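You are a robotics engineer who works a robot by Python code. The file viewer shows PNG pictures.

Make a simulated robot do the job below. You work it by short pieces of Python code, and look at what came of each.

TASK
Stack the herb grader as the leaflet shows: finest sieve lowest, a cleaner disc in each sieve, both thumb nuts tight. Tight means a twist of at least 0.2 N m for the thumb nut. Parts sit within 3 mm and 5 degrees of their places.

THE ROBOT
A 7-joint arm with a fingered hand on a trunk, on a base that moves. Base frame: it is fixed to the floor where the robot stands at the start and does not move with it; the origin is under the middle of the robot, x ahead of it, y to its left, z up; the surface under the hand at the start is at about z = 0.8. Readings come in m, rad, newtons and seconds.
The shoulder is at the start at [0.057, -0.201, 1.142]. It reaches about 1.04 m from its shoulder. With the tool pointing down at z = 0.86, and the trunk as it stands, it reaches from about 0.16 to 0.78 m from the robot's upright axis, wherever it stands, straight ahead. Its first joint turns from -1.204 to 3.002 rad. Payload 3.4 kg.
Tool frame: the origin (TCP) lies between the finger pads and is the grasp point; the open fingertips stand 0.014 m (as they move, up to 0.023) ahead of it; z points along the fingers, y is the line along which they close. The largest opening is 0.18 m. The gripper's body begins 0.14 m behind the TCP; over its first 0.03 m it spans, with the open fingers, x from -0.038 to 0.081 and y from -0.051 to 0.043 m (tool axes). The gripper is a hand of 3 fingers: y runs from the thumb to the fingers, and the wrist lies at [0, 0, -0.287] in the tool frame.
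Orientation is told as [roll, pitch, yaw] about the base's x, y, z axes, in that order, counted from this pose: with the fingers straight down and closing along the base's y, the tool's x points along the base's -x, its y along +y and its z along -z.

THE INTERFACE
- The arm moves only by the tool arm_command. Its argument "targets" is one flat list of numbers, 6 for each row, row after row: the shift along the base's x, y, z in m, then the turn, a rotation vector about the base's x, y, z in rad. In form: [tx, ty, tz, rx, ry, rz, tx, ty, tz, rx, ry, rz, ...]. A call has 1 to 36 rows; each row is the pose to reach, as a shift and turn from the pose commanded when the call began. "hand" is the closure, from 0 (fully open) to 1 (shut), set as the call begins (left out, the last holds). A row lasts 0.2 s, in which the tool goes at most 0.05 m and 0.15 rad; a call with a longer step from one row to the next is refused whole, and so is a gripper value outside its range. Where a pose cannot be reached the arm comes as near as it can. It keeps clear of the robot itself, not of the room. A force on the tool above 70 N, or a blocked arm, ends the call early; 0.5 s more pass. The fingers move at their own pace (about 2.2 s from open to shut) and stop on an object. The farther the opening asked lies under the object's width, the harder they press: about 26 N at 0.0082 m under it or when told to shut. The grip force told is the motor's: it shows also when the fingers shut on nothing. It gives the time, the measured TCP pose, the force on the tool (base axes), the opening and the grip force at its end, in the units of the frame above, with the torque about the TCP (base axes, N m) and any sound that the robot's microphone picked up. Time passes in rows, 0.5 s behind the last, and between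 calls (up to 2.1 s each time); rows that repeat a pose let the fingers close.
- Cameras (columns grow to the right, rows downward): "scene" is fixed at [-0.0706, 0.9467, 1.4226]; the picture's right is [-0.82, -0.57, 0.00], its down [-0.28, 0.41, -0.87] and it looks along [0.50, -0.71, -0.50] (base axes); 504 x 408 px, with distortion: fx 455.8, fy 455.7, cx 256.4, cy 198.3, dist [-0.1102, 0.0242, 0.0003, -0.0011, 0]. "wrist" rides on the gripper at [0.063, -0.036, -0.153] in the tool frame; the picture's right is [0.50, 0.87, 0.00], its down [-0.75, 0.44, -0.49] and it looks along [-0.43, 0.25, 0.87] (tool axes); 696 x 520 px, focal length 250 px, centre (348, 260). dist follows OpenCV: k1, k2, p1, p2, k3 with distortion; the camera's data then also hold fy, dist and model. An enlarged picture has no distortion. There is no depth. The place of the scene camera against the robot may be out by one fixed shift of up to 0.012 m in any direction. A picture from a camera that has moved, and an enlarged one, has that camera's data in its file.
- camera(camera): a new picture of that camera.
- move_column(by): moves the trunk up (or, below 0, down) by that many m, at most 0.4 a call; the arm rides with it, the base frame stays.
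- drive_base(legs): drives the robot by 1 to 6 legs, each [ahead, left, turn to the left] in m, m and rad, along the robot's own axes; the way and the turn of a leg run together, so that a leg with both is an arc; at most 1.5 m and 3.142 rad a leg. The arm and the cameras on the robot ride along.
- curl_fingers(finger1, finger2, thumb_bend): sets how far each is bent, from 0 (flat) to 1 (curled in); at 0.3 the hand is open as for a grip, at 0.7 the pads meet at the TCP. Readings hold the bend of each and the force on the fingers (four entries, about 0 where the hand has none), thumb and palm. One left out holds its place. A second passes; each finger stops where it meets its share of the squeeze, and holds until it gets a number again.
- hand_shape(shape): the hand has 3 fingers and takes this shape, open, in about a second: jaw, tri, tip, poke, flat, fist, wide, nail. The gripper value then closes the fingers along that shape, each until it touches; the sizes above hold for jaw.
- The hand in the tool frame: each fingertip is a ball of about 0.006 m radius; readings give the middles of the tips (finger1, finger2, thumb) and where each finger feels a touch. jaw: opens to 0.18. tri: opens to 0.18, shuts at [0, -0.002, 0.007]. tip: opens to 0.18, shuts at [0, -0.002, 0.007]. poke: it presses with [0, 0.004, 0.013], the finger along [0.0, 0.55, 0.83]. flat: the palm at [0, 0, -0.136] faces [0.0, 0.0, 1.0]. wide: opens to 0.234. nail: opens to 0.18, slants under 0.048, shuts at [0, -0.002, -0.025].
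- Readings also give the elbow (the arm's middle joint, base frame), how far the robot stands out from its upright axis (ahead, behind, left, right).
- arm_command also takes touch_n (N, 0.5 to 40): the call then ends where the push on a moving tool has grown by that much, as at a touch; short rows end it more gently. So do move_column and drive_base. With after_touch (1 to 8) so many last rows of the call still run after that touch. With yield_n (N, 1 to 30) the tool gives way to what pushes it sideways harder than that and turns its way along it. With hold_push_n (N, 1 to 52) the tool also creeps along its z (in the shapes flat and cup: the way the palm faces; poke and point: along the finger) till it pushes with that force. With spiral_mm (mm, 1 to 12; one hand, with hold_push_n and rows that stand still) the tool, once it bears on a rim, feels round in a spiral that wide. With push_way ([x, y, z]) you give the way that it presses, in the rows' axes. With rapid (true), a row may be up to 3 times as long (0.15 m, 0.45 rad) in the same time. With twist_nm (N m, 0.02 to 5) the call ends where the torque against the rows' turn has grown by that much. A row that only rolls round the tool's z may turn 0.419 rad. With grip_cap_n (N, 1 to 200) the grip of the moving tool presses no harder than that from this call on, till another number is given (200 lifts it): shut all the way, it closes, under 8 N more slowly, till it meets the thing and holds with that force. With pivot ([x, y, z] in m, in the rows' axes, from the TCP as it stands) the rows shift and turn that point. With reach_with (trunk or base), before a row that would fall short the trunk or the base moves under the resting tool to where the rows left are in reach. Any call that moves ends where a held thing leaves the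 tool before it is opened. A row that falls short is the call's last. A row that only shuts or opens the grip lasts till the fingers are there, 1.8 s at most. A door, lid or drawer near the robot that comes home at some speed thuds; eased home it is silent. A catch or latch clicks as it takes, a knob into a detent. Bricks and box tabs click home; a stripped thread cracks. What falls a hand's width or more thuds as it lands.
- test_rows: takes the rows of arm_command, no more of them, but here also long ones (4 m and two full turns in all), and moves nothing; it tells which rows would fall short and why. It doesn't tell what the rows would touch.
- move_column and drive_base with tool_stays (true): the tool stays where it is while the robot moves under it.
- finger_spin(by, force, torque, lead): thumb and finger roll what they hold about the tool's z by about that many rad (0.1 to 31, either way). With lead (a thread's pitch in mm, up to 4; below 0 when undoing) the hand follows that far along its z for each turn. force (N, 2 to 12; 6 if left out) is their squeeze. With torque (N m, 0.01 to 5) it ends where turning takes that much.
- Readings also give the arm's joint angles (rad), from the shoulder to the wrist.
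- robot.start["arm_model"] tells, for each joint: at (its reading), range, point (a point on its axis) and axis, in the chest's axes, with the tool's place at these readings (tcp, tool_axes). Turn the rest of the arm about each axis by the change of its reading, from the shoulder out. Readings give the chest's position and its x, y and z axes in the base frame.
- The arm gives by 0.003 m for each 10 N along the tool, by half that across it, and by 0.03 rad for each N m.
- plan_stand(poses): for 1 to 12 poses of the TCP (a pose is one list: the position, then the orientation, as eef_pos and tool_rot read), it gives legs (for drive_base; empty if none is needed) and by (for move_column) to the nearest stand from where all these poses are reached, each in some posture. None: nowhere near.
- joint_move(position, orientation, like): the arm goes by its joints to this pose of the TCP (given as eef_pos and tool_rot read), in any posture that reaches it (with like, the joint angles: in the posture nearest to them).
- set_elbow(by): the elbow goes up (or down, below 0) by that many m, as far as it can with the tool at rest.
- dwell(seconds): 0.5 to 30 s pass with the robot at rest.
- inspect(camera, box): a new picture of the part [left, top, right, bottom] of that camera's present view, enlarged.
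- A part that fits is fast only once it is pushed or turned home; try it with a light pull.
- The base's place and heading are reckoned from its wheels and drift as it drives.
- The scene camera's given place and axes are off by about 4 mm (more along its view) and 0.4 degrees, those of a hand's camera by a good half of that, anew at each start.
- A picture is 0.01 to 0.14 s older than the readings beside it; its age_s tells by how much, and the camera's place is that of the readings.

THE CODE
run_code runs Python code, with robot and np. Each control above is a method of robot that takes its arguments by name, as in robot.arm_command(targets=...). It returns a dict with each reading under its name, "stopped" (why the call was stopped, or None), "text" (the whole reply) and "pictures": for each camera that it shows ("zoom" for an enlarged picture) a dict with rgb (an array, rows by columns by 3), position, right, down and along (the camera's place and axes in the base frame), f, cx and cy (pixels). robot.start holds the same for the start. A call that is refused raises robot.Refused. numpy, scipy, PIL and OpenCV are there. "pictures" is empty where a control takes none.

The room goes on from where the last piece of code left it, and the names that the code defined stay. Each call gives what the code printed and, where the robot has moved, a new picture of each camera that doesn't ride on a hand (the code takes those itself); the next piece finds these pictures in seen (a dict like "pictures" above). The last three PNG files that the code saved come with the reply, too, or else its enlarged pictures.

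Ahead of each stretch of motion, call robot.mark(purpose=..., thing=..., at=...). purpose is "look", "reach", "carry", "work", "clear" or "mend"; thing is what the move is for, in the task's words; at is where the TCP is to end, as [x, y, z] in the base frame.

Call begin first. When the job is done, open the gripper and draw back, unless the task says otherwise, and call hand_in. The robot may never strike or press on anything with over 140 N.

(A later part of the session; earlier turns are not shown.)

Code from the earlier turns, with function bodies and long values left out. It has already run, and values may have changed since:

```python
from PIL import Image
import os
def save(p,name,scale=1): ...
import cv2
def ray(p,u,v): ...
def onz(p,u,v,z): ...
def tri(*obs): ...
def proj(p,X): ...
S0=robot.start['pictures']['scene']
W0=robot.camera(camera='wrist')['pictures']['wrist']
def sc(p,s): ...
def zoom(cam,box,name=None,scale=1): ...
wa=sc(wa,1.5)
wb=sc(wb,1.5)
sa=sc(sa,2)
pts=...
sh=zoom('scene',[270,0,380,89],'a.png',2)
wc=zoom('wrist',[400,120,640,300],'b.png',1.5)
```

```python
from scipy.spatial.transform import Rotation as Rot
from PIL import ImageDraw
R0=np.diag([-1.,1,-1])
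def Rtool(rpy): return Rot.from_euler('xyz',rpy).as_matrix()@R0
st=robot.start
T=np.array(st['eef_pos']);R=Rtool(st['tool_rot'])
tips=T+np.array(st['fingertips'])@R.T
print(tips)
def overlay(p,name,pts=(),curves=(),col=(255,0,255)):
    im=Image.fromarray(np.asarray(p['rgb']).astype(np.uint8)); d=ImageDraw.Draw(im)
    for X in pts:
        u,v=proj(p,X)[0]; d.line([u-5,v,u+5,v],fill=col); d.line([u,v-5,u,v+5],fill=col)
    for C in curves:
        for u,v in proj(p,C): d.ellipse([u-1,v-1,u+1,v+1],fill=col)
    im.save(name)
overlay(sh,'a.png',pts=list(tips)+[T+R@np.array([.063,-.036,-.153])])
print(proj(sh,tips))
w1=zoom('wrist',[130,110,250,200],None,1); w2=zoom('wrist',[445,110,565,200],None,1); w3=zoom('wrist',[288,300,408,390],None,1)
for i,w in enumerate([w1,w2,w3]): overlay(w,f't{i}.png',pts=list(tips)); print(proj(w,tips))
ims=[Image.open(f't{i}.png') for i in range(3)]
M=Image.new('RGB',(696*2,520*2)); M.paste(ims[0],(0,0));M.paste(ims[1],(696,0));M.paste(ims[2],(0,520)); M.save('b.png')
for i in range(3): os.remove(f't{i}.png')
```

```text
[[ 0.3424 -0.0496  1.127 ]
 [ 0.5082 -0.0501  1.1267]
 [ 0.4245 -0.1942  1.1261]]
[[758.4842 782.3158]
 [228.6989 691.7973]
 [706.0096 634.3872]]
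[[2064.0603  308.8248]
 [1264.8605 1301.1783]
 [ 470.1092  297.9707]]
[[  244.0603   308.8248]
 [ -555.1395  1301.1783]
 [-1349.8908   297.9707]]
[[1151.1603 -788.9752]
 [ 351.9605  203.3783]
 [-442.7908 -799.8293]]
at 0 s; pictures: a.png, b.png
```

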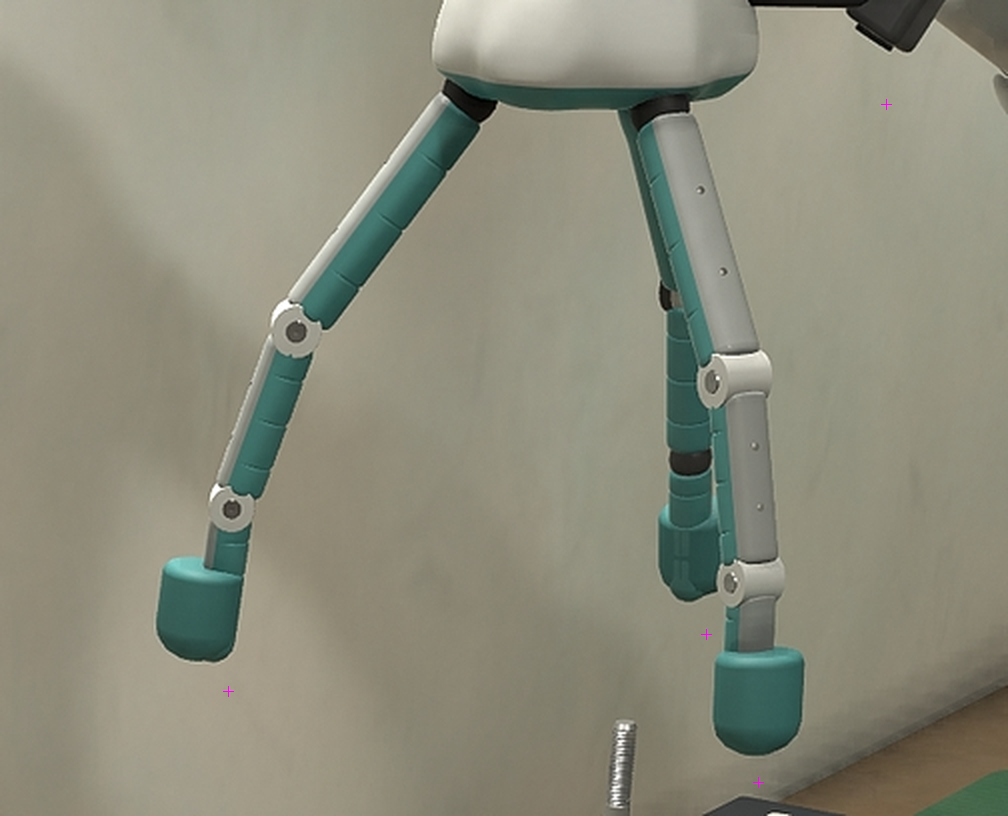

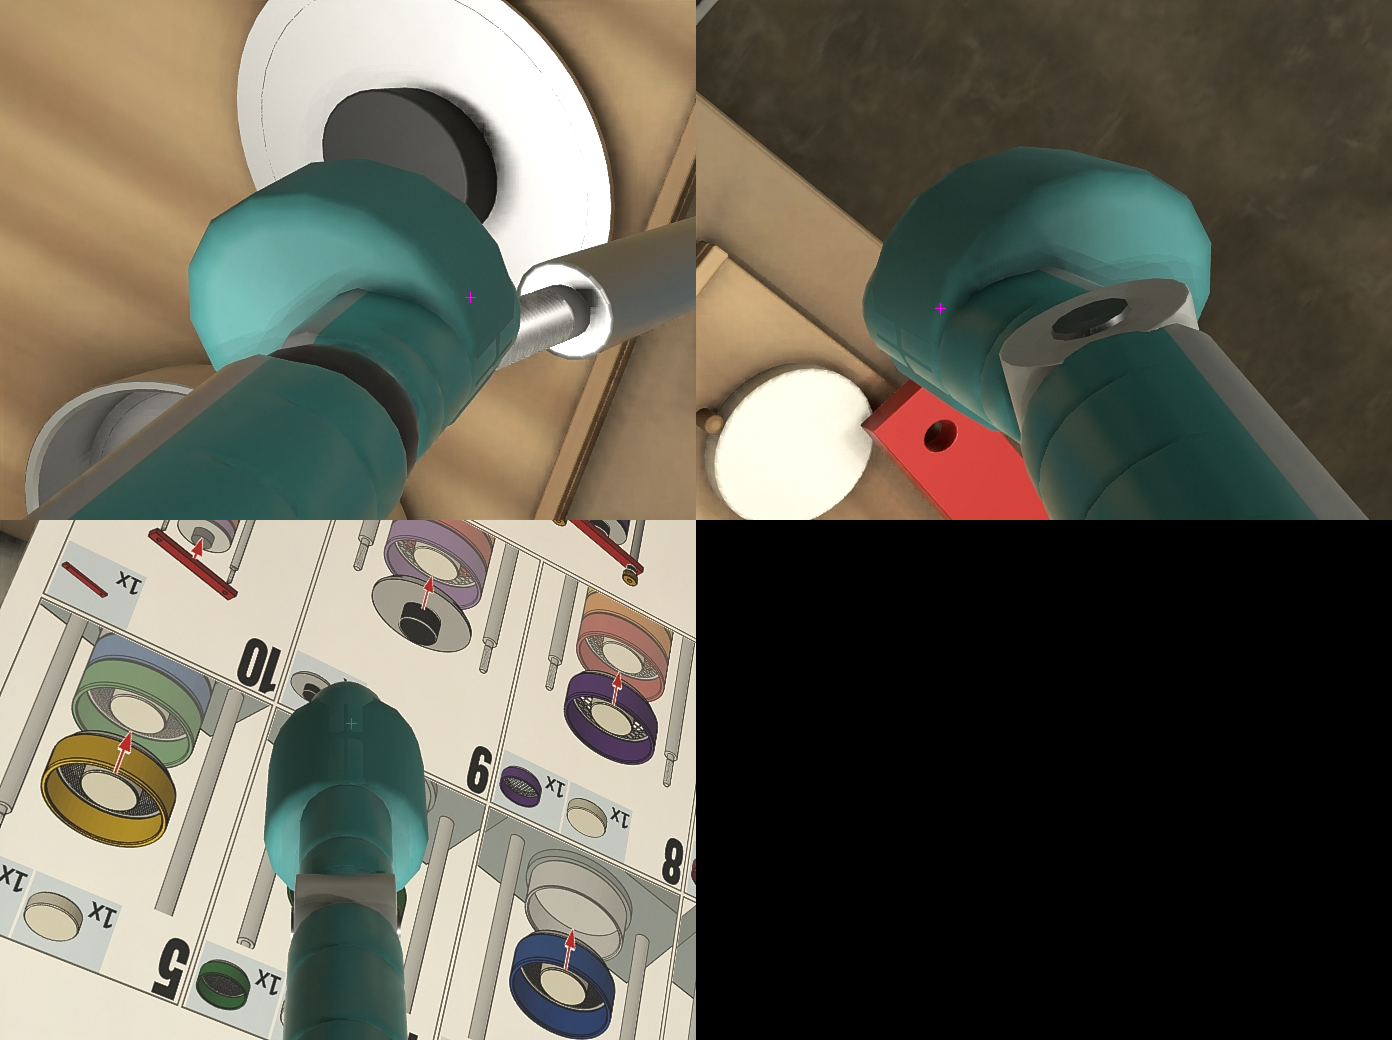

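```python
from scipy.optimize import least_squares
CAL={'scene':np.zeros(6),'wrist':np.zeros(6)}
def camof(p): return p.get('cam') or ('scene' if np.linalg.norm(np.array(p['position'])-np.array(S0['position']))<1e-3 else 'wrist')
def cor(p,c=None):
    if c is None: c=CAL[camof(p)]
    q=dict(p); Rc=np.stack([p['right'],p['down'],p['along']],1).astype(float)
    U,_,Vt=np.linalg.svd(Rc); Rc=U@Vt
    q['position']=np.array(p['position'])+Rc@c[:3]; Rn=Rc@Rot.from_rotvec(c[3:]).as_matrix()
    q['right'],q['down'],q['along']=Rn.T
    return q
OBS={}
def add(k,p,u,v,s=2.): OBS.setdefault(k,[]).append((p,u,v,s))
for k,(a,b) in pts.items():
    add(k,wb,*a); add(k,sa,*b)
sb=zoom('scene',[195,180,355,315],None,2)
add('barhole1',wc,379,284); add('barhole1',sb,728,254)
add('d3',wc,268,293,3); add('d3',sb,707,225,3)
add('d1',wc,354,699,3); add('d1',sb,164,324,3)
add('barcorner',wc,334,279); add('barcorner',sb,731,227)
add('nut1',sb,862,152); add('sp1',sb,710,116); add('sp2',sb,491,34)
add('postR top',sh,625,721); 
se=zoom('scene',[110,70,285,225],None,1)
wl=zoom('wrist',[255,225,485,465],None,1.5)
add('leafTL',se,38,127,1.5); add('leafTL',wl,1043-208,779-12)
add('leafTR',se,355,26,1.5); add('leafTR',wl,1043-890,779-258)
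add('leafBR',se,461,274,1.5); add('leafBR',wl,1043-668,779-752)
del OBS['postR top']; del OBS['red']
padb={0:(758,752),1:(198,660),2:(690,599)}
def run_ba(verbose=True):
    keys=[k for k in OBS if len(OBS[k])>1]
    X0=[tri(*[(cor(p),u,v) for p,u,v,s in OBS[k]])[0] for k in keys]
    x0=np.concatenate([CAL['scene'],CAL['wrist'],[0.005],np.ravel(X0)])
    def f(x):
        c={'scene':x[:6],'wrist':x[6:12]}; X=x[13:].reshape(-1,3); r=[]
        r+=list(x[:3]/0.009)+list(x[3:6]/0.005)+list(x[6:9]/0.002)+list(x[9:12]/0.003)+[(x[12]-0.005)/0.002]
        cache={}
        for k,Xk in zip(keys,X):
            for p,u,v,s in OBS[k]:
                if id(p) not in cache: cache[id(p)]=cor(p,c[camof(p)])
                r+=list((proj(cache[id(p)],Xk)[0]-[u,v])/s)
        q=cor(sh,c['scene'])
        for i,uv in padb.items():
            t=np.array(st['fingertips'][i]); rad=t*[1,1,0]; rad/=np.linalg.norm(rad); t=t+rad*x[12]; t[2]=0.014
            r+=list((proj(q,T+R@t)[0]-uv)/4)
        D=dict(zip(keys,X))
        r+=[(D['corner fl'][2]-D['corner bl'][2])/.0005,(D['corner fl'][2]-D['corner fr'][2])/.0005,(D['postL shoulder'][2]-D['postR shoulder'][2])/.0005,(D['sp1'][2]-D['sp2'][2])/.0005,(D['disc'][2]-D['d1'][2])/.0005]
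        return np.array(r)
    s=least_squares(f,x0,loss='soft_l1',x_scale=0.001)
    CAL['scene']=s.x[:6];CAL['wrist']=s.x[6:12]
    P=dict(zip(keys,s.x[13:].reshape(-1,3)))
    if verbose:
        print(CAL,s.x[12],s.cost)
        for k in keys: print(k,P[k],[np.round(proj(cor(p),P[k])[0]-[u,v],1).tolist() for p,u,v,_ in OBS[k]])
    return P
P=run_ba()
```

```text
{'scene': array([ 0.0023,  0.0116, -0.0007, -0.0037,  0.001 ,  0.0011]), 'wrist': array([ 0.    , -0.0001,  0.0007, -0.0026, -0.0001,  0.0013])} 0.004869083998153918 12.895657631717848
postL top [ 0.4442 -0.051   1.0741] [[0.1, -0.6], [-1.0, -0.6]]
postL shoulder [ 0.4437 -0.0511  1.042 ] [[-0.0, 0.3], [0.4, 0.1]]
postR shoulder [ 0.4506 -0.2114  1.042 ] [[0.1, -0.6], [-1.4, -0.2]]
ring c [ 0.4448 -0.1322  0.8372] [[-0.3, 2.7], [4.5, 0.5]]
nut1 [0.3326 0.0115 0.8141] [[-0.1, 0.6], [0.3, 0.8], [0.3, -0.6]]
sp1 [0.4054 0.013  0.8088] [[-0.1, 0.5], [-0.3, 1.4], [0.8, -1.0]]
sp2 [0.5263 0.0052 0.8088] [[-0.2, 1.8], [0.5, 0.4], [0.6, 0.0]]
disc [0.4522 0.0947 0.8185] [[-0.4, 1.0], [0.8, 0.9]]
peg [0.4134 0.0746 0.8168] [[-0.1, 0.9], [0.7, 0.2]]
corner fl [ 0.369  -0.0307  0.8308] [[0.2, -0.9], [-1.0, -0.4]]
corner bl [ 0.5153 -0.0236  0.8306] [[0.5, 0.6], [0.5, -1.2]]
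corner fr [ 0.3774 -0.236   0.831 ] [[-0.5, -0.6], [-1.2, 2.9]]
barhole1 [0.3307 0.1365 0.829 ] [[0.1, -0.7], [-0.7, -0.2]]
d3 [0.3564 0.1053 0.8169] [[0.0, -0.1], [-0.1, -0.0]]
d1 [0.4923 0.2889 0.8185] [[0.6, 0.1], [-0.0, -0.9]]
barcorner [0.3387 0.1188 0.8293] [[-0.0, 0.1], [0.1, 0.0]]
leafTL [0.7389 0.3378 1.0647] [[-0.0, -0.1], [0.0, -0.1]]
leafTR [ 0.7158 -0.0819  1.0639] [[-0.7, -1.5], [0.1, -0.8]]
leafBR [ 0.568  -0.0714  0.804 ] [[-4.1, -0.9], [0.3, -2.5]]
at 0 s; pictures: 024_zoom.png, 025_zoom.png, 026_zoom.png
```

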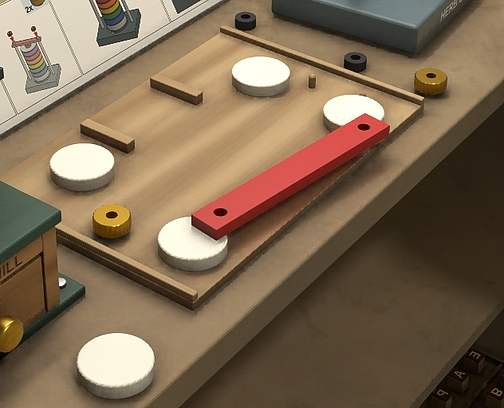

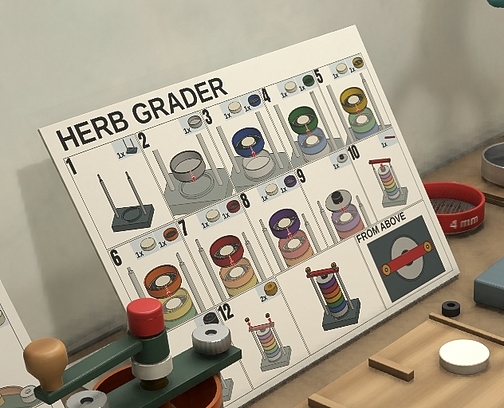

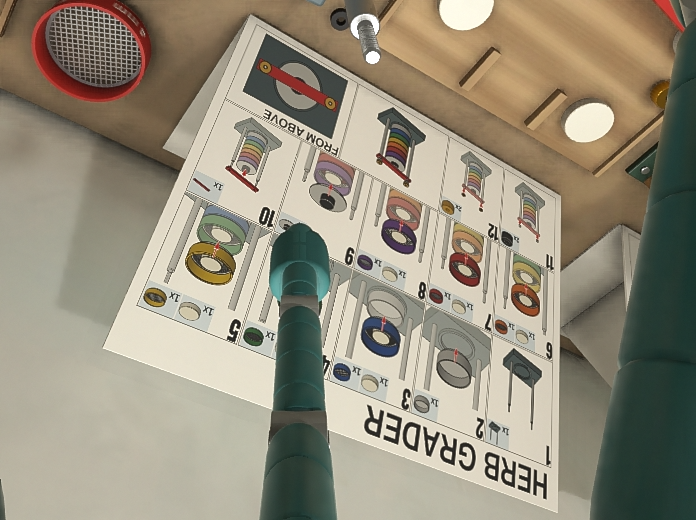

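```python
from scipy.ndimage import map_coordinates, gaussian_filter
def circ(c,r,n=90,a0=0,a1=2*np.pi):
    a=np.linspace(a0,a1,n,endpoint=False); return np.array(c)+r*np.stack([np.cos(a),np.sin(a),0*a],1)
def fitpts(obs,c0,r0,fixz=False,fixr=False):
    # obs: list of (picture,[(u,v),..]) on one horizontal circle
    def f(x):
        z=c0[2] if fixz else x[2]; rr=r0 if fixr else x[3]; r=[(x[2]-c0[2])*1e-3,(x[3]-r0)*1e-3]
        for p,uv in obs:
            q=cor(p)
            for u,v in uv: X=onz(q,u,v,z); r.append(np.hypot(X[0]-x[0],X[1]-x[1])-rr)
        return np.array(r)
    s=least_squares(f,list(c0)+[r0],loss='soft_l1',f_scale=0.0005,x_scale=.001); return s.x,np.abs(s.fun[2:]).mean()
G={}
print('green',*fitpts([(wa,[(787,8),(680,135),(740,25),(700,225),(770,320),(880,366),(940,341),(968,250),(935,115),(860,32)]),(sa,[(583,418),(790,425),(686,378),(686,466),(620,388),(750,389)])],(0.41,-0.36,.838),.05))
print('yellow',*fitpts([(wa,[(10,320),(100,346),(180,420),(225,500),(226,560),(150,601),(60,572),(0,527)]),(sa,[(390,197),(561,200),(476,168),(476,229)])],(0.66,-0.6,.838),.05))
print('blue',*fitpts([(wa,[(150,30),(210,120),(245,220),(232,283),(170,309),(80,284),(0,223)]),(sa,[(573,243),(751,250),(662,209),(662,281)])],(0.53,-0.6,.838),.05))
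print('orange',*fitpts([(wa,[(350,0),(400,80),(470,139),(550,161),(620,135),(650,50)]),(sa,[(682,350),(880,356),(780,312),(780,395)])],(0.41,-0.48,.838),.05))
print('red',*fitpts([(wb,[(89,645),(120,722),(205,748),(280,715),(296,660),(260,590),(180,568),(115,593)]),(sa,[(188,396),(100,356),(100,435)])],(0.66,-0.19,.832),.05))
print('purple',*fitpts([(sa,[(771,288),(959,295),(865,253),(865,330)])],(0.41,-0.6,.836),.05,fixz=True))
print('pan',*fitpts([(sa,[(179,298),(265,262),(265,332),(320,267),(320,326)])],(0.68,-0.38,.836),.05,fixz=True))
print('ring out',*fitpts([(wb,[(351,325),(482,195),(613,335),(485,471),(390,232),(575,235),(575,428),(392,430)]),(sa,[(284,521),(523,530),(403,478),(403,576)])],(0.447,-0.13,.836),.056))
print('ring in',*fitpts([(wb,[(369,325),(482,215),(595,335),(485,453)])],(0.447,-0.13,.836),.05,fixz=True))
print('lid',*fitpts([(wa,[(635,465),(660,400),(725,378),(800,405),(858,475),(874,540)]),(sa,[(371,399),(564,403),(467,437)])],(0.5,-0.3,.815),.05))
print('knob',*fitpts([(wa,[(690,500),(705,473),(735,465),(770,485),(784,520)]),(sa,[(430,370),(505,372),(450,384),(450,356)])],(0.5,-0.3,.835),.018))
print('disc',*fitpts([(wb,[(822,575),(845,535),(875,527),(921,570),(900,609),(865,619)]),(sb,[(464,147),(580,147),(522,113),(522,178)])],(0.45,0.095,.818),.024))
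# wall
for uv in [(20,715),(110,770)]: print('wall',onz(cor(wb),*uv,.80))
for uv in [(0,640),(150,730),(230,779)]: print('wall',onz(cor(wa),*uv,.80))
for uv in [(730,0),(1040,250)]: print('edge',onz(cor(wb),*uv,.80))
```

```text
green [ 0.3833 -0.3227  0.8403  0.0526] 0.002135216718621263
yellow [ 0.6261 -0.5688  0.8422  0.0542] 0.0012696803749927758
blue [ 0.5013 -0.5676  0.8382  0.0532] 0.0025802926229692856
orange [ 0.3772 -0.4462  0.8345  0.0545] 0.0018709818095250339
red [ 0.6653 -0.1881  0.8322  0.0534] 0.0016138874074600495
purple [ 0.37   -0.559   0.836   0.0549] 0.005076817768756592
pan [ 0.6522 -0.3625  0.836   0.0555] 0.00121841859624794
ring out [ 0.4469 -0.1307  0.8381  0.0568] 0.0009153938810837637
ring in [ 0.4472 -0.1308  0.836   0.0494] 6.64639041363102e-06
lid [ 0.5105 -0.3292  0.8179  0.0522] 0.00025008112087269535
knob [ 0.5109 -0.3277  0.8348  0.0208] 0.0006790932418577227
disc [0.4525 0.0949 0.8179 0.0256] 0.0008017201141874246
wall [ 0.7688 -0.2678  0.8   ]
wall [ 0.7804 -0.2116  0.8   ]
wall [ 0.7616 -0.6497  0.8   ]
wall [ 0.7773 -0.5861  0.8   ]
wall [ 0.7869 -0.5496  0.8   ]
edge [ 0.2864 -0.1036  0.8   ]
edge [0.2929 0.0711 0.8   ]
at 0 s; pictures: none, as the robot has not moved
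```

```python
def zoom_at(cam,X,half,ref=None,name=None,scale=1):
    ref=ref or robot.camera(camera=cam)['pictures'][cam]
    q=cor(ref); u,v=proj(q,X)[0]; dist=np.dot(np.array(X)-q['position'],q['along'])
    H,Wd=ref['rgb'].shape[:2]
    ring=np.concatenate([circ(X,half,16),[np.array(X)+[0,0,half*.6],np.array(X)-[0,0,half*.6]]]); uv=proj(q,ring)
    hw=max(np.abs(uv[:,0]-u).max(),np.abs(uv[:,1]-v).max()*Wd/H,Wd/12); hh=hw*H/Wd
    hw=min(hw,Wd/2);hh=min(hh,H/2)
    u=np.clip(u,hw,Wd-hw); v=np.clip(v,hh,H-hh)
    return zoom(cam,[u-hw,v-hh,u+hw,v+hh],name,scale)
def edges(p,c,r,side,w,n=72,mask=None,thr=4):
    # side: 'far','near','all' ; w search half width in m
    q=cor(p); img=p.setdefault('_g',gaussian_filter(np.asarray(p['rgb'],float),(1,1,0)))
    a=np.linspace(0,2*np.pi,n,endpoint=False); e=np.stack([np.cos(a),np.sin(a),0*a],1); out=[]
    for ei in e:
        X=np.array(c)+r*ei; s=np.dot(ei,X-q['position'])/np.linalg.norm(X-q['position'])
        if side=='far' and s<0.02: continue
        if side=='near' and s>-0.02: continue
        t=np.linspace(-w,w,41); uv=proj(q,X+t[:,None]*ei)
        if uv.min()<2 or uv[:,0].max()>img.shape[1]-3 or uv[:,1].max()>img.shape[0]-3: continue
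        if mask is not None and mask(p,uv[20]): continue
        I=np.stack([map_coordinates(img[...,k],[uv[:,1],uv[:,0]],order=1) for k in range(3)],1)
        g=np.linalg.norm(np.gradient(I,axis=0),axis=1)/np.linalg.norm(uv[1]-uv[0]); j=int(np.argmax(g))
        if j in(0,40) or g[j]<thr: continue
        k=np.where(g>0.6*g[j])[0]; k=k[np.abs(k-j)<6]; out.append((uv[k]*g[k,None]).sum(0)/g[k].sum())
    return out
def fitrim(pics,c,radii,sides,fixz=False,fixr=False,ws=(.004,.002,.001,.001),mask=None):
    x=np.array(list(c)+list(radii),float); x0=x.copy()
    for w in ws:
        E=[(p,i,edges(p,x[:3],x[3+i],sides[i],w,mask=mask)) for p in pics for i in range(len(radii))]
        Rr=[(i,np.array([np.concatenate(ray(cor(p),*uv)) for uv in e])) for p,i,e in E if len(e)]
        def f(y):
            r=[np.array([(y[2]-x0[2])*(100 if fixz else .01)]),(y[3:]-x0[3:])*(100 if fixr else .01)]
            for i,A in Rr:
                X=A[:,:3]+A[:,3:]*((y[2]-A[:,2])/A[:,5])[:,None]; r.append((np.hypot(X[:,0]-y[0],X[:,1]-y[1])-y[3+i])*np.sqrt(np.abs(A[:,5])))
            return np.concatenate(r)
        s=least_squares(f,x,loss='cauchy',f_scale=max(w/5,.0002),x_scale=.001); x=s.x
    res=np.abs(s.fun[1+len(radii):]); return x,round(float(np.median(res)),5),int((res<.0004).sum()),len(res)
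def sheet(items,name,cols=3,size=(464,360)):
    rows=(len(items)+cols-1)//cols; M=Image.new('RGB',(size[0]*cols,size[1]*rows))
    for i,(p,curves) in enumerate(items):
        im=Image.fromarray(np.asarray(p['rgb']).astype(np.uint8)); s=min(size[0]/im.width,size[1]/im.height); q=sc(cor(p),s); im=Image.fromarray(q['rgb']); d=ImageDraw.Draw(im)
        for C in curves:
            for u,v in proj(q,C): d.rectangle([u-.5,v-.5,u+.5,v+.5],fill=(255,0,255))
        M.paste(im,((i%cols)*size[0],(i//cols)*size[1]))
    M.save(name)
init={'green':(0.3833,-0.3227),'yellow':(0.6261,-0.5688),'blue':(0.5013,-0.5676),'orange':(0.3772,-0.4462),'red':(0.6653,-0.1881),'purple':(0.372,-0.562),'pan':(0.6522,-0.3625)}
items=[];ZS={};ZW={}
for k,xy in init.items():
    z=.832 if k=='red' else .838
    ZS[k]=zoom_at('scene',(*xy,z),.07,S0); pics=[ZS[k]]
    if k not in('purple','pan'): ZW[k]=zoom_at('wrist',(*xy,z),.07,W0); pics.append(ZW[k])
    x,*e=fitrim(pics,(*xy,z),(.054,.050),('far','near'),fixz=len(pics)==1); G[k]=x; print(k,x,e)
    for p in pics: items.append((p,[circ(x[:3],x[3],50),circ(x[:3],x[4],50)]))
sheet(items,'a.png')
```

```text
green [ 0.3836 -0.3248  0.838   0.0527  0.0489] [0.00011, 101, 122]
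yellow [ 0.6278 -0.5724  0.8387  0.0541  0.0508] [0.00017, 57, 69]
blue [ 0.5014 -0.5698  0.8391  0.0532  0.0516] [0.00019, 68, 80]
orange [ 0.3771 -0.4459  0.8404  0.0502  0.0518] [0.00019, 66, 80]
red [ 0.6664 -0.1888  0.8321  0.0526  0.0488] [0.00011, 99, 118]
purple [ 0.3724 -0.5654  0.838   0.0541  0.0498] [0.00018, 39, 46]
pan [ 0.6513 -0.3589  0.838   0.0535  0.0506] [0.0001, 33, 36]
at 0 s; pictures: a.png
```

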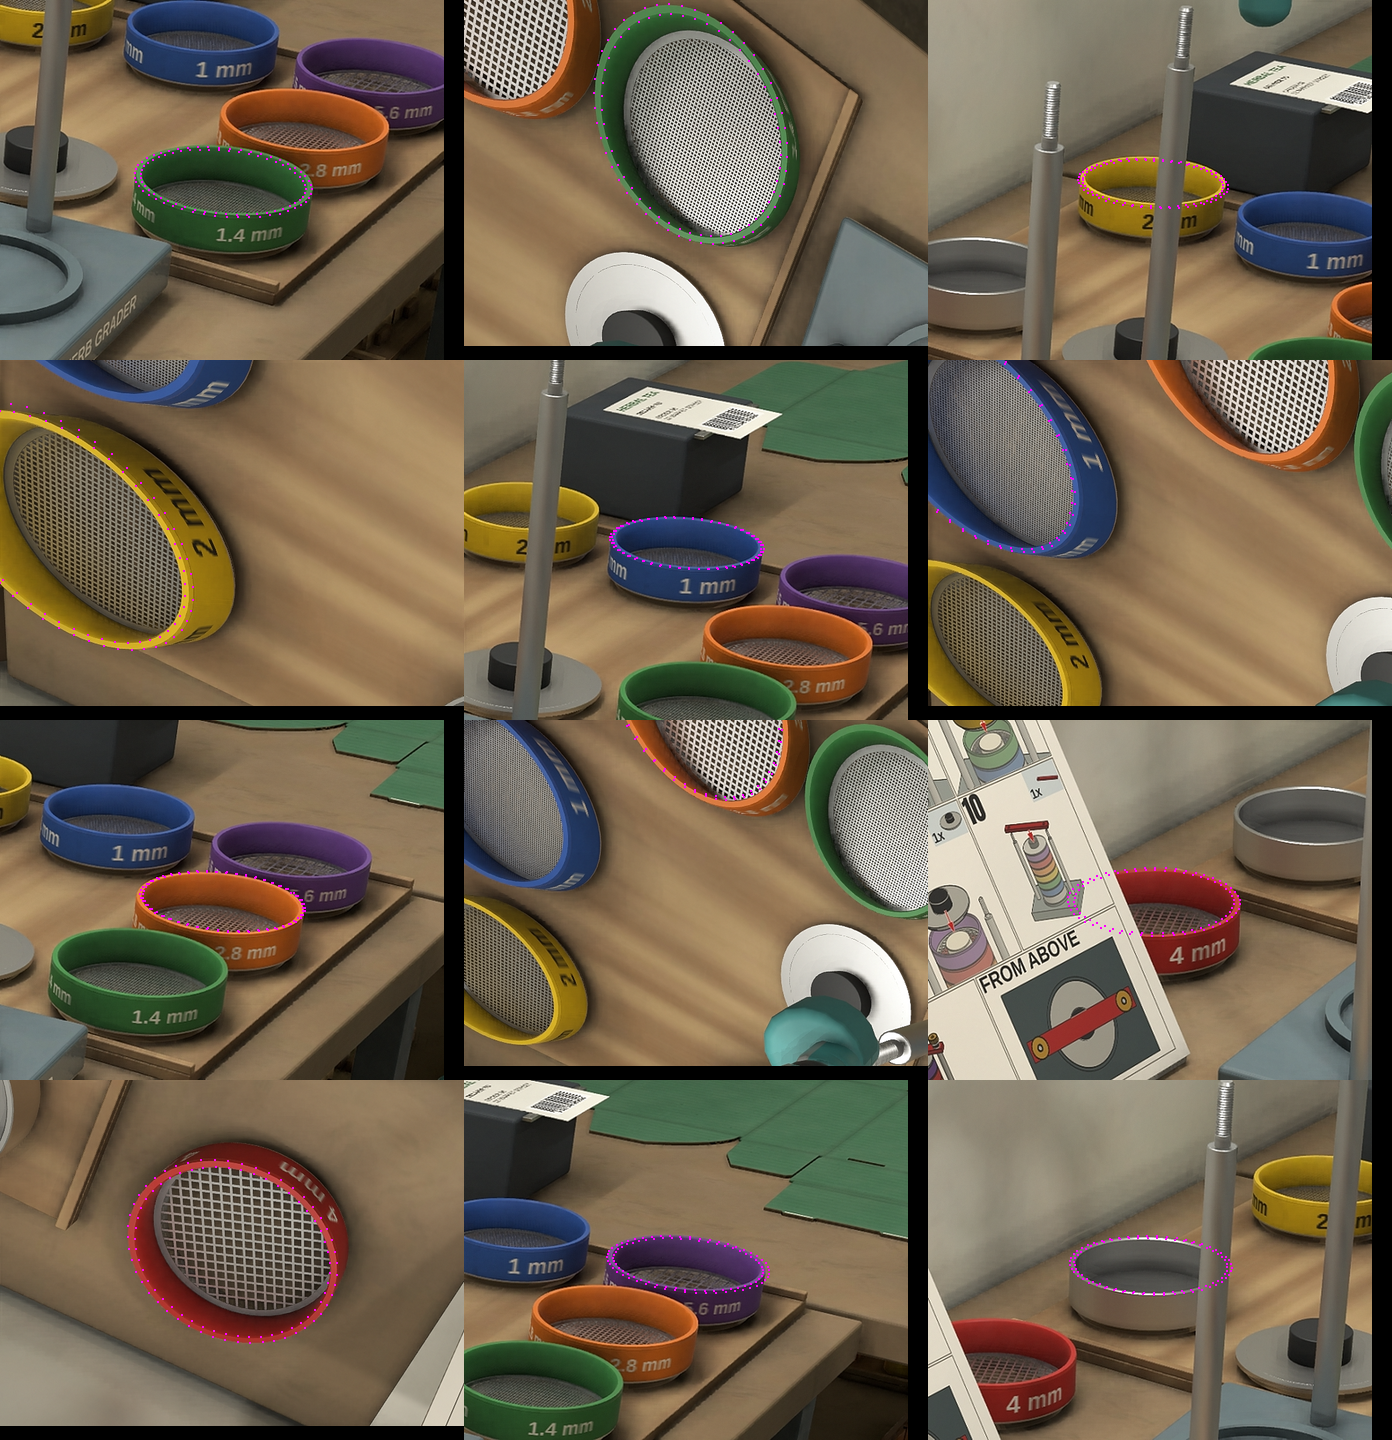

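```python
C=np.array([0.4471,-0.1310])
def tr(poses):
    rows=[]
    for (x,y,z,yaw) in poses: rows+=list(np.array([x,y,z])-T)+[0,0,np.radians(yaw)]
    try: return robot.test_rows(targets=[float(v) for v in rows])['text']
    except robot.Refused as e: return 'REF '+str(e)
for yaw in(-27.5,32.5,92.5,152.5):
    print(yaw,tr([(0.55,-0.30,1.13,yaw),(0.651,-0.359,0.95,yaw),(0.651,-0.359,0.833,yaw),(0.651,-0.359,0.95,yaw),(0.5,-0.25,1.13,yaw),(*C,1.13,yaw),(*C,0.857,yaw)]))
    print('   ',tr([(0.5,-0.4,1.13,yaw),(0.628,-0.572,0.95,yaw),(0.628,-0.572,0.833,yaw),(0.372,-0.565,0.833,yaw)]))
    print('   ',tr([(0.45,0.1,1.13,yaw),(0.452,0.095,0.82,yaw),(0.49,0.29,0.82,yaw),(0.34,0.44,0.82,yaw)]))
```

```text
-27.5 every row is in reach
fingertips at the last pose, as now bent (base frame): [[0.395, -0.049, 0.851], [0.542, -0.126, 0.851], [0.402, -0.215, 0.851]]
    every row is in reach
fingertips at the last pose, as now bent (base frame): [[0.319, -0.483, 0.827], [0.467, -0.56, 0.827], [0.327, -0.649, 0.827]]
    would fall short: row 3, 4 (row 3: joint 2, 7 at its end (1 is at the shoulder); short by 0.05 m and 0.0 rad; no clear posture reaches the last pose from here; it does with the base 0.0 m ahead and 0.1 to the left; it does with the tool turned by [0.506, 0.157, 0.0] rad about the base axes; with reach_with the robot looks for a place from which the rows are in reach)
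fingertips at the last pose, as now bent (base frame): [[0.287, 0.522, 0.814], [0.435, 0.445, 0.814], [0.295, 0.356, 0.814]]
32.5 every row is in reach
fingertips at the last pose, as now bent (base frame): [[0.35, -0.134, 0.851], [0.49, -0.045, 0.851], [0.498, -0.211, 0.851]]
    every row is in reach
fingertips at the last pose, as now bent (base frame): [[0.275, -0.568, 0.827], [0.415, -0.479, 0.827], [0.422, -0.645, 0.827]]
    would fall short: row 4 (row 4: joint 2 at its end (1 is at the shoulder); short by 0.152 m and 0.0 rad; no clear posture reaches the last pose from here; it does with the base 0.0 m ahead and 0.1 to the left; it does with the tool turned by [0.436, 0.279, 0.0] rad about the base axes; with reach_with the robot looks for a place from which the rows are in reach)
fingertips at the last pose, as now bent (base frame): [[0.243, 0.437, 0.814], [0.383, 0.526, 0.814], [0.39, 0.36, 0.814]]
92.5 every row is in reach
fingertips at the last pose, as now bent (base frame): [[0.402, -0.215, 0.851], [0.394, -0.049, 0.851], [0.542, -0.126, 0.851]]
    every row is in reach
fingertips at the last pose, as now bent (base frame): [[0.327, -0.649, 0.827], [0.319, -0.483, 0.827], [0.467, -0.56, 0.827]]
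    would fall short: row 4 (row 4: joint 2 at its end (1 is at the shoulder); short by 0.147 m and 0.0 rad; no clear posture reaches the last pose from here; it does with the base 0.0 m ahead and 0.1 to the left; it does with the tool turned by [0.349, 0.384, 0.0] rad about the base axes; with reach_with the robot looks for a place from which the rows are in reach)
fingertips at the last pose, as now bent (base frame): [[0.295, 0.356, 0.814], [0.287, 0.522, 0.814], [0.435, 0.445, 0.814]]
152.5 every row is in reach
fingertips at the last pose, as now bent (base frame): [[0.497, -0.211, 0.851], [0.35, -0.134, 0.851], [0.49, -0.045, 0.851]]
    every row is in reach
fingertips at the last pose, as now bent (base frame): [[0.422, -0.645, 0.827], [0.275, -0.568, 0.827], [0.415, -0.479, 0.827]]
    would fall short: row 4 (row 4: joint 2 at its end (1 is at the shoulder); short by 0.148 m and 0.0 rad; no clear posture reaches the last pose from here; it does with the base 0.0 m ahead and 0.1 to the left; it does with the tool turned by [0.471, -0.244, 0.0] rad about the base axes; with reach_with the robot looks for a place from which the rows are in reach)
fingertips at the last pose, as now bent (base frame): [[0.39, 0.36, 0.814], [0.243, 0.437, 0.814], [0.383, 0.526, 0.814]]
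at 0 s; pictures: scene
```

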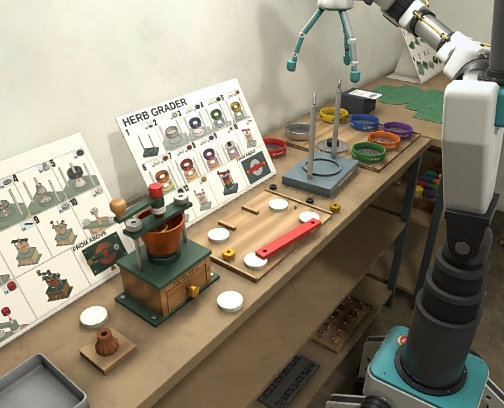

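```python
LAST=robot.start
def pose(r=None):
    r=r or LAST; return np.array(r['eef_pos'],float),Rot.from_euler('xyz',r['tool_rot'])
def yawR(d): return Rot.from_euler('z',d,degrees=True)
def brief(r):
    print('t',r['t'],'pos',np.array(r['eef_pos']),'rot',np.round(np.degrees(r['tool_rot']),2),'F',r['force'],'M',r['moment'],'w',r['gripper_width'],'gf',r['gripper_force'],'STOP:',r['stopped'])
def make_rows(wps,yaw=None,vmax=0.046,acc=0.018,blend=0.04,rot=None,turn=(0.,1.),wmax=0.13,start=None,vend=None):
    p0,r0=start or pose(); P=[p0]+[np.array(w,float) for w in wps]
    bl=list(blend) if np.ndim(blend) else [blend]*(len(P)-2)
    pts=[P[0]]
    for i in range(1,len(P)-1):
        a,b,c=P[i-1],P[i],P[i+1]; la,lc=np.linalg.norm(b-a),np.linalg.norm(c-b)
        da=min(bl[i-1],la*(.95 if i==1 else .5)); dc=min(bl[i-1],lc*(.95 if i==len(P)-2 else .5))
        s=b+(a-b)*da/max(la,1e-9); e=b+(c-b)*dc/max(lc,1e-9)
        for t in np.linspace(0,1,15): pts.append((1-t)**2*s+2*t*(1-t)*b+t*t*e)
    pts.append(P[-1]); pts=np.array(pts); L=np.concatenate([[0],np.cumsum(np.linalg.norm(np.diff(pts,axis=0),axis=1))])
    rt=rot if rot is not None else (yawR(yaw) if yaw is not None else r0)
    rv=(rt*r0.inv()).as_rotvec(); ang=np.linalg.norm(rv); tot=max(L[-1],1e-6)
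    for n in range(1,37):
        k=np.arange(n); v=np.minimum(vmax,np.minimum(acc*(k+.7),(vend or acc)*(n-k-.3)))
        if v.sum()<tot and n<36: continue
        s=np.cumsum(v)/v.sum(); u=np.clip((s-turn[0])/(turn[1]-turn[0]),0,1); u=0.5*u+0.5*(3*u*u-2*u**3)
        if ang*np.diff(np.concatenate([[0],u])).max()<=wmax: break
    X=np.stack([np.interp(s*L[-1],L,pts[:,j]) for j in range(3)],1)
    return np.concatenate([X-p0,u[:,None]*rv],1)
def cmd(rows,quiet=False,**kw):
    global LAST
    LAST=robot.arm_command(targets=[float(v) for v in np.ravel(rows)],**kw)
    if not quiet: brief(LAST)
    return LAST
def go(wps,yaw=None,hand=None,kw={},test=True,**k):
    rows=make_rows(wps,yaw,**k)
    if test:
        t=robot.test_rows(targets=[float(v) for v in rows.ravel()])['text']
        if 'every row is in reach' not in t: raise RuntimeError(t)
    a=dict(kw)
    if hand is not None: a['hand']=float(hand)
    return cmd(rows,**a)
def H(w): return 1-w/0.18
def mark(purpose,thing,at): robot.mark(purpose=purpose,thing=thing,at=[float(v) for v in at])
AM=robot.start['arm_model']
def fk(r=None,q=None):
    r=r or LAST; q=np.array(r['joint angles']) if q is None else q
    Rm=np.eye(3);t=np.zeros(3);out=[]
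    for i in range(7):
        pt=np.array(AM['point'][i]);ax=np.array(AM['axis'][i]);ax=ax/np.linalg.norm(ax); out.append(Rm@pt+t)
        Ri=Rot.from_rotvec(ax*(q[i]-AM['at'][i])).as_matrix(); t=t+Rm@(pt-Ri@pt); Rm=Rm@Ri
    out.append(Rm@np.array(AM['tcp'])+t); A=np.array(r['chest axes']).T
    return np.array(out)@A.T+np.array(r['chest position']),A@Rm@np.array(AM['tool_axes']).T
print(fk()[0])
pan=G['pan'][:2]
mark('reach','pan',(*pan,0.833))
r=go([(0.62,-0.33,1.134),(*pan,1.0),(*pan,0.90)],yaw=-27.5,hand=H(0.135),blend=[0.09,0.05])
print(r['text']); print(fk()[0])
W1=robot.camera(camera='wrist')['pictures']['wrist']; save(W1,'a.png',1.5)
```

```text
[[ 0.0558 -0.126   1.1423]
 [ 0.0558 -0.201   1.1423]
 [ 0.1429 -0.2698  1.1736]
 [ 0.3601 -0.406   1.2625]
 [ 0.4173 -0.3217  1.3222]
 [ 0.4196 -0.0929  1.4242]
 [ 0.4197 -0.0931  1.3692]
 [ 0.4204 -0.0936  1.137 ]]
t 4.2 pos [ 0.6502 -0.3584  0.9028] rot [  0.06   0.   -27.5 ] F [0.4, 0.0, -0.5] M [-0.03, -0.02, -0.02] w 0.1351 gf 0.0 STOP: None
t: 4.2
eef_pos: [0.6502, -0.3584, 0.9028]
tool_rot: [0.001, 0.0, -0.48]
force: [0.4, 0.0, -0.5]
moment: [-0.03, -0.02, -0.02]
gripper_width: 0.1351
gripper_force: 0.0
shape: jaw
bend: [0.4, 0.4, 0.4]
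finger forces: [0.1, 0.1, 0.1, 0.0, 0.0, 0.0]
fingertips: [[0.0635, 0.0371, 0.0069], [-0.0642, 0.0365, 0.0071], [-0.0002, -0.0739, 0.0074]]
joint angles: [1.99, 0.892, -1.937, 1.208, -1.358, 1.511, 2.325]
elbow: [0.3133, -0.4813, 1.2061]
joints allow a turn about the tool's z of: [0.698, -5.236]
trunk travel left (down, up): [-0.25, 0.292]
robot x, y, heading: [0.0007, 0.0023, 0.0]
stands out: [0.742, 0.256, 0.238, 0.565]
chest position: [0.0404, -0.0068, 1.1445]
chest axes: [[0.9918, 0.0007, -0.1275], [0.0, 1.0, 0.0052], [0.1275, -0.0052, 0.9918]]
[[ 0.0562 -0.1286  1.1425]
 [ 0.0562 -0.2036  1.1424]
 [ 0.1255 -0.2935  1.1633]
 [ 0.3129 -0.4844  1.208 ]
 [ 0.431  -0.4835  1.2084]
 [ 0.645  -0.354   1.1941]
 [ 0.6452 -0.3542  1.1392]
 [ 0.6459 -0.3552  0.9069]]
at 4 s; pictures: scene, a.png
```

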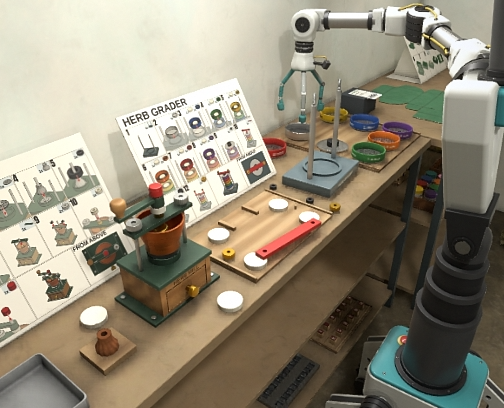

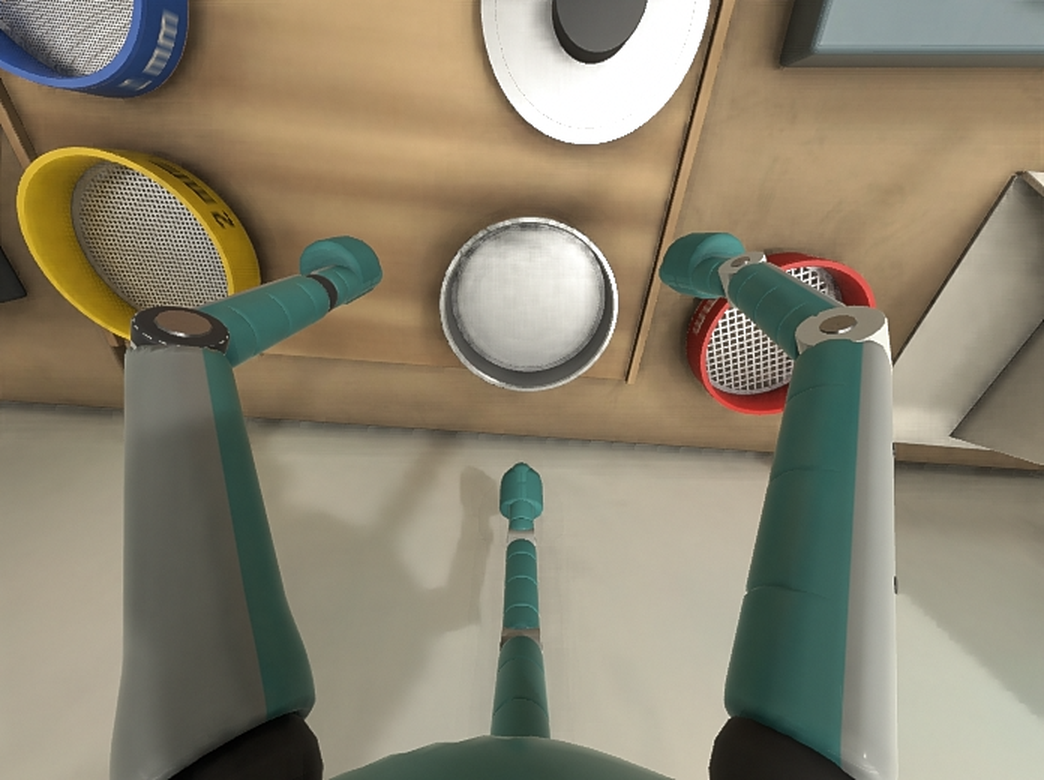

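```python
zp=zoom_at('wrist',(*pan,.838),.065,W1)
x,*e=fitrim([zp],(*pan,.838),(.053,),('all',),fixz=True); print(x,e)
x2,*e=fitrim([zp,ZS['pan']],x[:3],(.053,),('far',)); print(x2,e)
zy=zoom_at('wrist',G['yellow'][:3],.065,W1)
x3,*e=fitrim([zy,ZW['yellow'],ZS['yellow']],G['yellow'][:3],(.053,.049),('far','near')); print(x3,e)
zr=zoom_at('wrist',G['red'][:3],.065,W1)
x4,*e=fitrim([zr],G['red'][:3],(.0527,.0489),('far','near'),fixz=True); print(x4,e)
sheet([(zp,[circ(x[:3],x[3])]),(zy,[circ(x3[:3],x3[3]),circ(x3[:3],x3[4])]),(zr,[circ(G['red'][:3],.0527)])],'a.png',cols=2,size=(696,520))
zoom('scene',[265,0,385,150],'b.png',2);
```

```text
[ 0.6507 -0.3537  0.838   0.0514] [0.00019, 46, 67]
[ 0.6498 -0.3528  0.8381  0.0524] [5e-05, 68, 74]
[ 0.6288 -0.5718  0.8395  0.0527  0.049 ] [0.0001, 125, 148]
[ 0.667  -0.1888  0.8321  0.0509  0.047 ] [9e-05, 33, 46]
at 4 s; pictures: a.png, b.png
```

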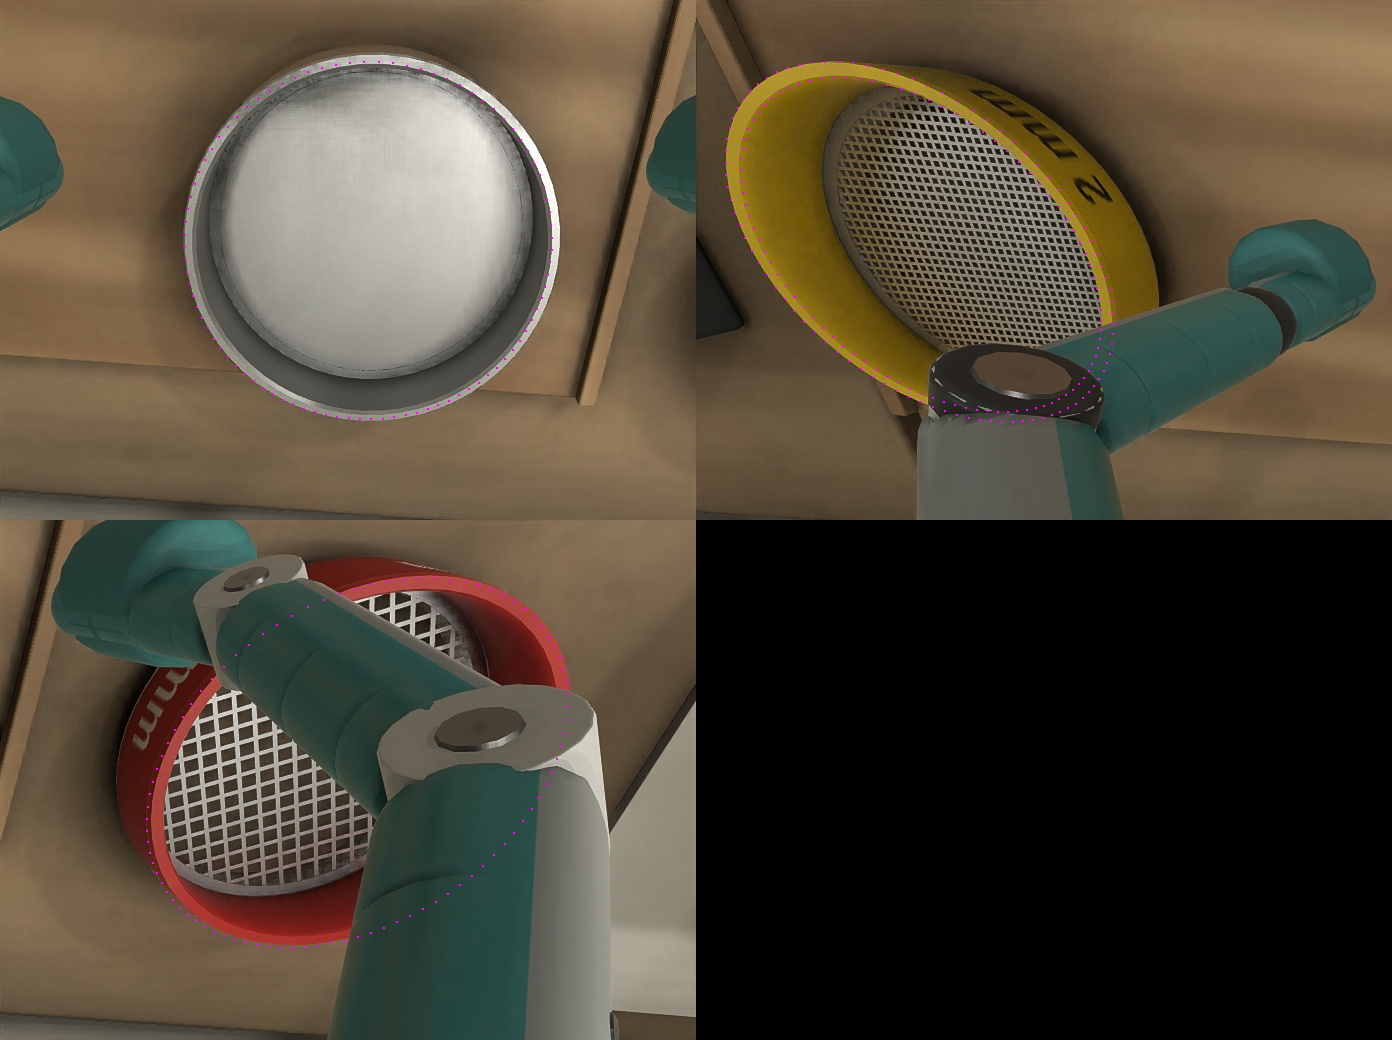

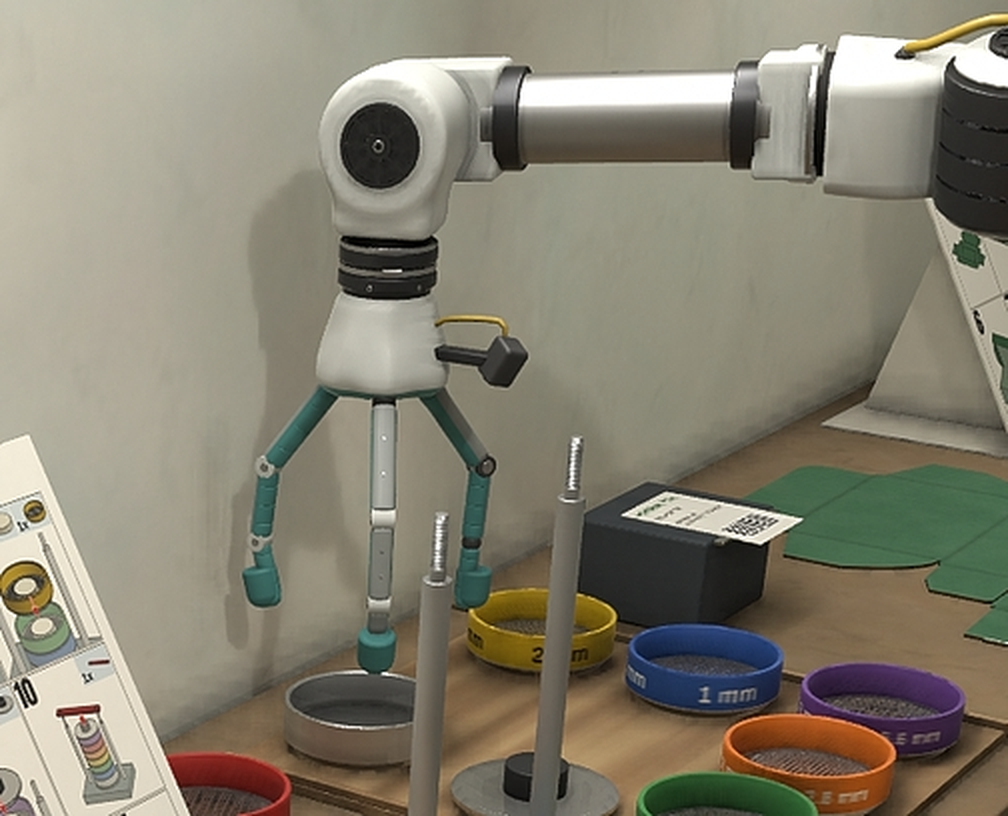

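```python
pan=np.array([0.6497,-0.3527])
mark('reach','pan',(*pan,0.833))
go([(*pan,0.87),(*pan,0.833)],yaw=-27.5,acc=0.012)
def grip(w,cap,n=1):
    r=cmd(np.zeros((n,6)),hand=float(np.clip(H(w),0,1)),grip_cap_n=cap); print('ff',r['finger forces'],'tips',r['fingertips']); return r
r=grip(0.09,15); print(r['text'])
def circum(tips):
    t=np.array(tips)[:,:2]; A=2*(t[1:]-t[0]); b=(t[1:]**2).sum(1)-(t[0]**2).sum(); c=np.linalg.solve(A,b); return c,np.linalg.norm(t[0]-c)
print(circum(r['fingertips']))
W2=robot.camera(camera='wrist')['pictures']['wrist']
zp=zoom_at('wrist',(*pan,.838),.075,W2)
x,*e=fitrim([zp],(*pan,.838),(.053,),('all',),fixz=True,ws=(.002,.001,.001)); print(x,e)
sheet([(zp,[circ(x[:3],x[3])])],'a.png',cols=1,size=(1044,780))
```

```text
t 5.6 pos [ 0.65   -0.3529  0.8324] rot [ -0.06   0.   -27.5 ] F [-0.1, -1.4, 1.0] M [-0.05, 0.0, -0.04] w 0.1355 gf 0.0 STOP: None
t 7.2 pos [ 0.6503 -0.3524  0.8323] rot [  0.11   0.   -27.5 ] F [-0.2, -0.6, -0.2] M [0.03, -0.03, -0.02] w 0.0981 gf 15.0 STOP: None
ff [13.8, 14.3, 0.1, 0.1, 16.3, 0.0] tips [[0.043, 0.0254, 0.007], [-0.0418, 0.0251, 0.0073], [-0.0003, -0.0632, 0.0066]]
t: 7.2
eef_pos: [0.6503, -0.3524, 0.8323]
tool_rot: [0.002, 0.0, -0.48]
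force: [-0.2, -0.6, -0.2]
mean force: [-0.28, -0.4, 0.15]
moment: [0.03, -0.03, -0.02]
gripper_width: 0.0981
gripper_force: 15.0
shape: jaw
bend: [0.5, 0.51, 0.46]
finger forces: [13.8, 14.3, 0.1, 0.1, 16.3, 0.0]
fingertips: [[0.043, 0.0254, 0.007], [-0.0418, 0.0251, 0.0073], [-0.0003, -0.0632, 0.0066]]
touch: [[0.0399, 0.0247, 0.0058], [-0.039, 0.0238, 0.0072], [0.0009, -0.059, 0.0076]]
joint angles: [1.881, 0.894, -1.943, 1.225, -1.388, 1.396, 2.344]
elbow: [0.3171, -0.4817, 1.1777]
joints allow a turn about the tool's z of: [0.698, -5.236]
trunk travel left (down, up): [-0.25, 0.292]
robot x, y, heading: [0.0007, 0.0023, 0.0]
stands out: [0.733, 0.256, 0.238, 0.565]
chest position: [0.0405, -0.0069, 1.1444]
chest axes: [[0.9918, 0.0007, -0.1276], [0.0, 1.0, 0.0053], [0.1276, -0.0053, 0.9918]]
(array([ 0.0007, -0.0088]), np.float64(0.05439147436941938))
[ 0.6481 -0.3523  0.838   0.0533] [0.0004, 13, 26]
at 7 s; pictures: scene, a.png
```

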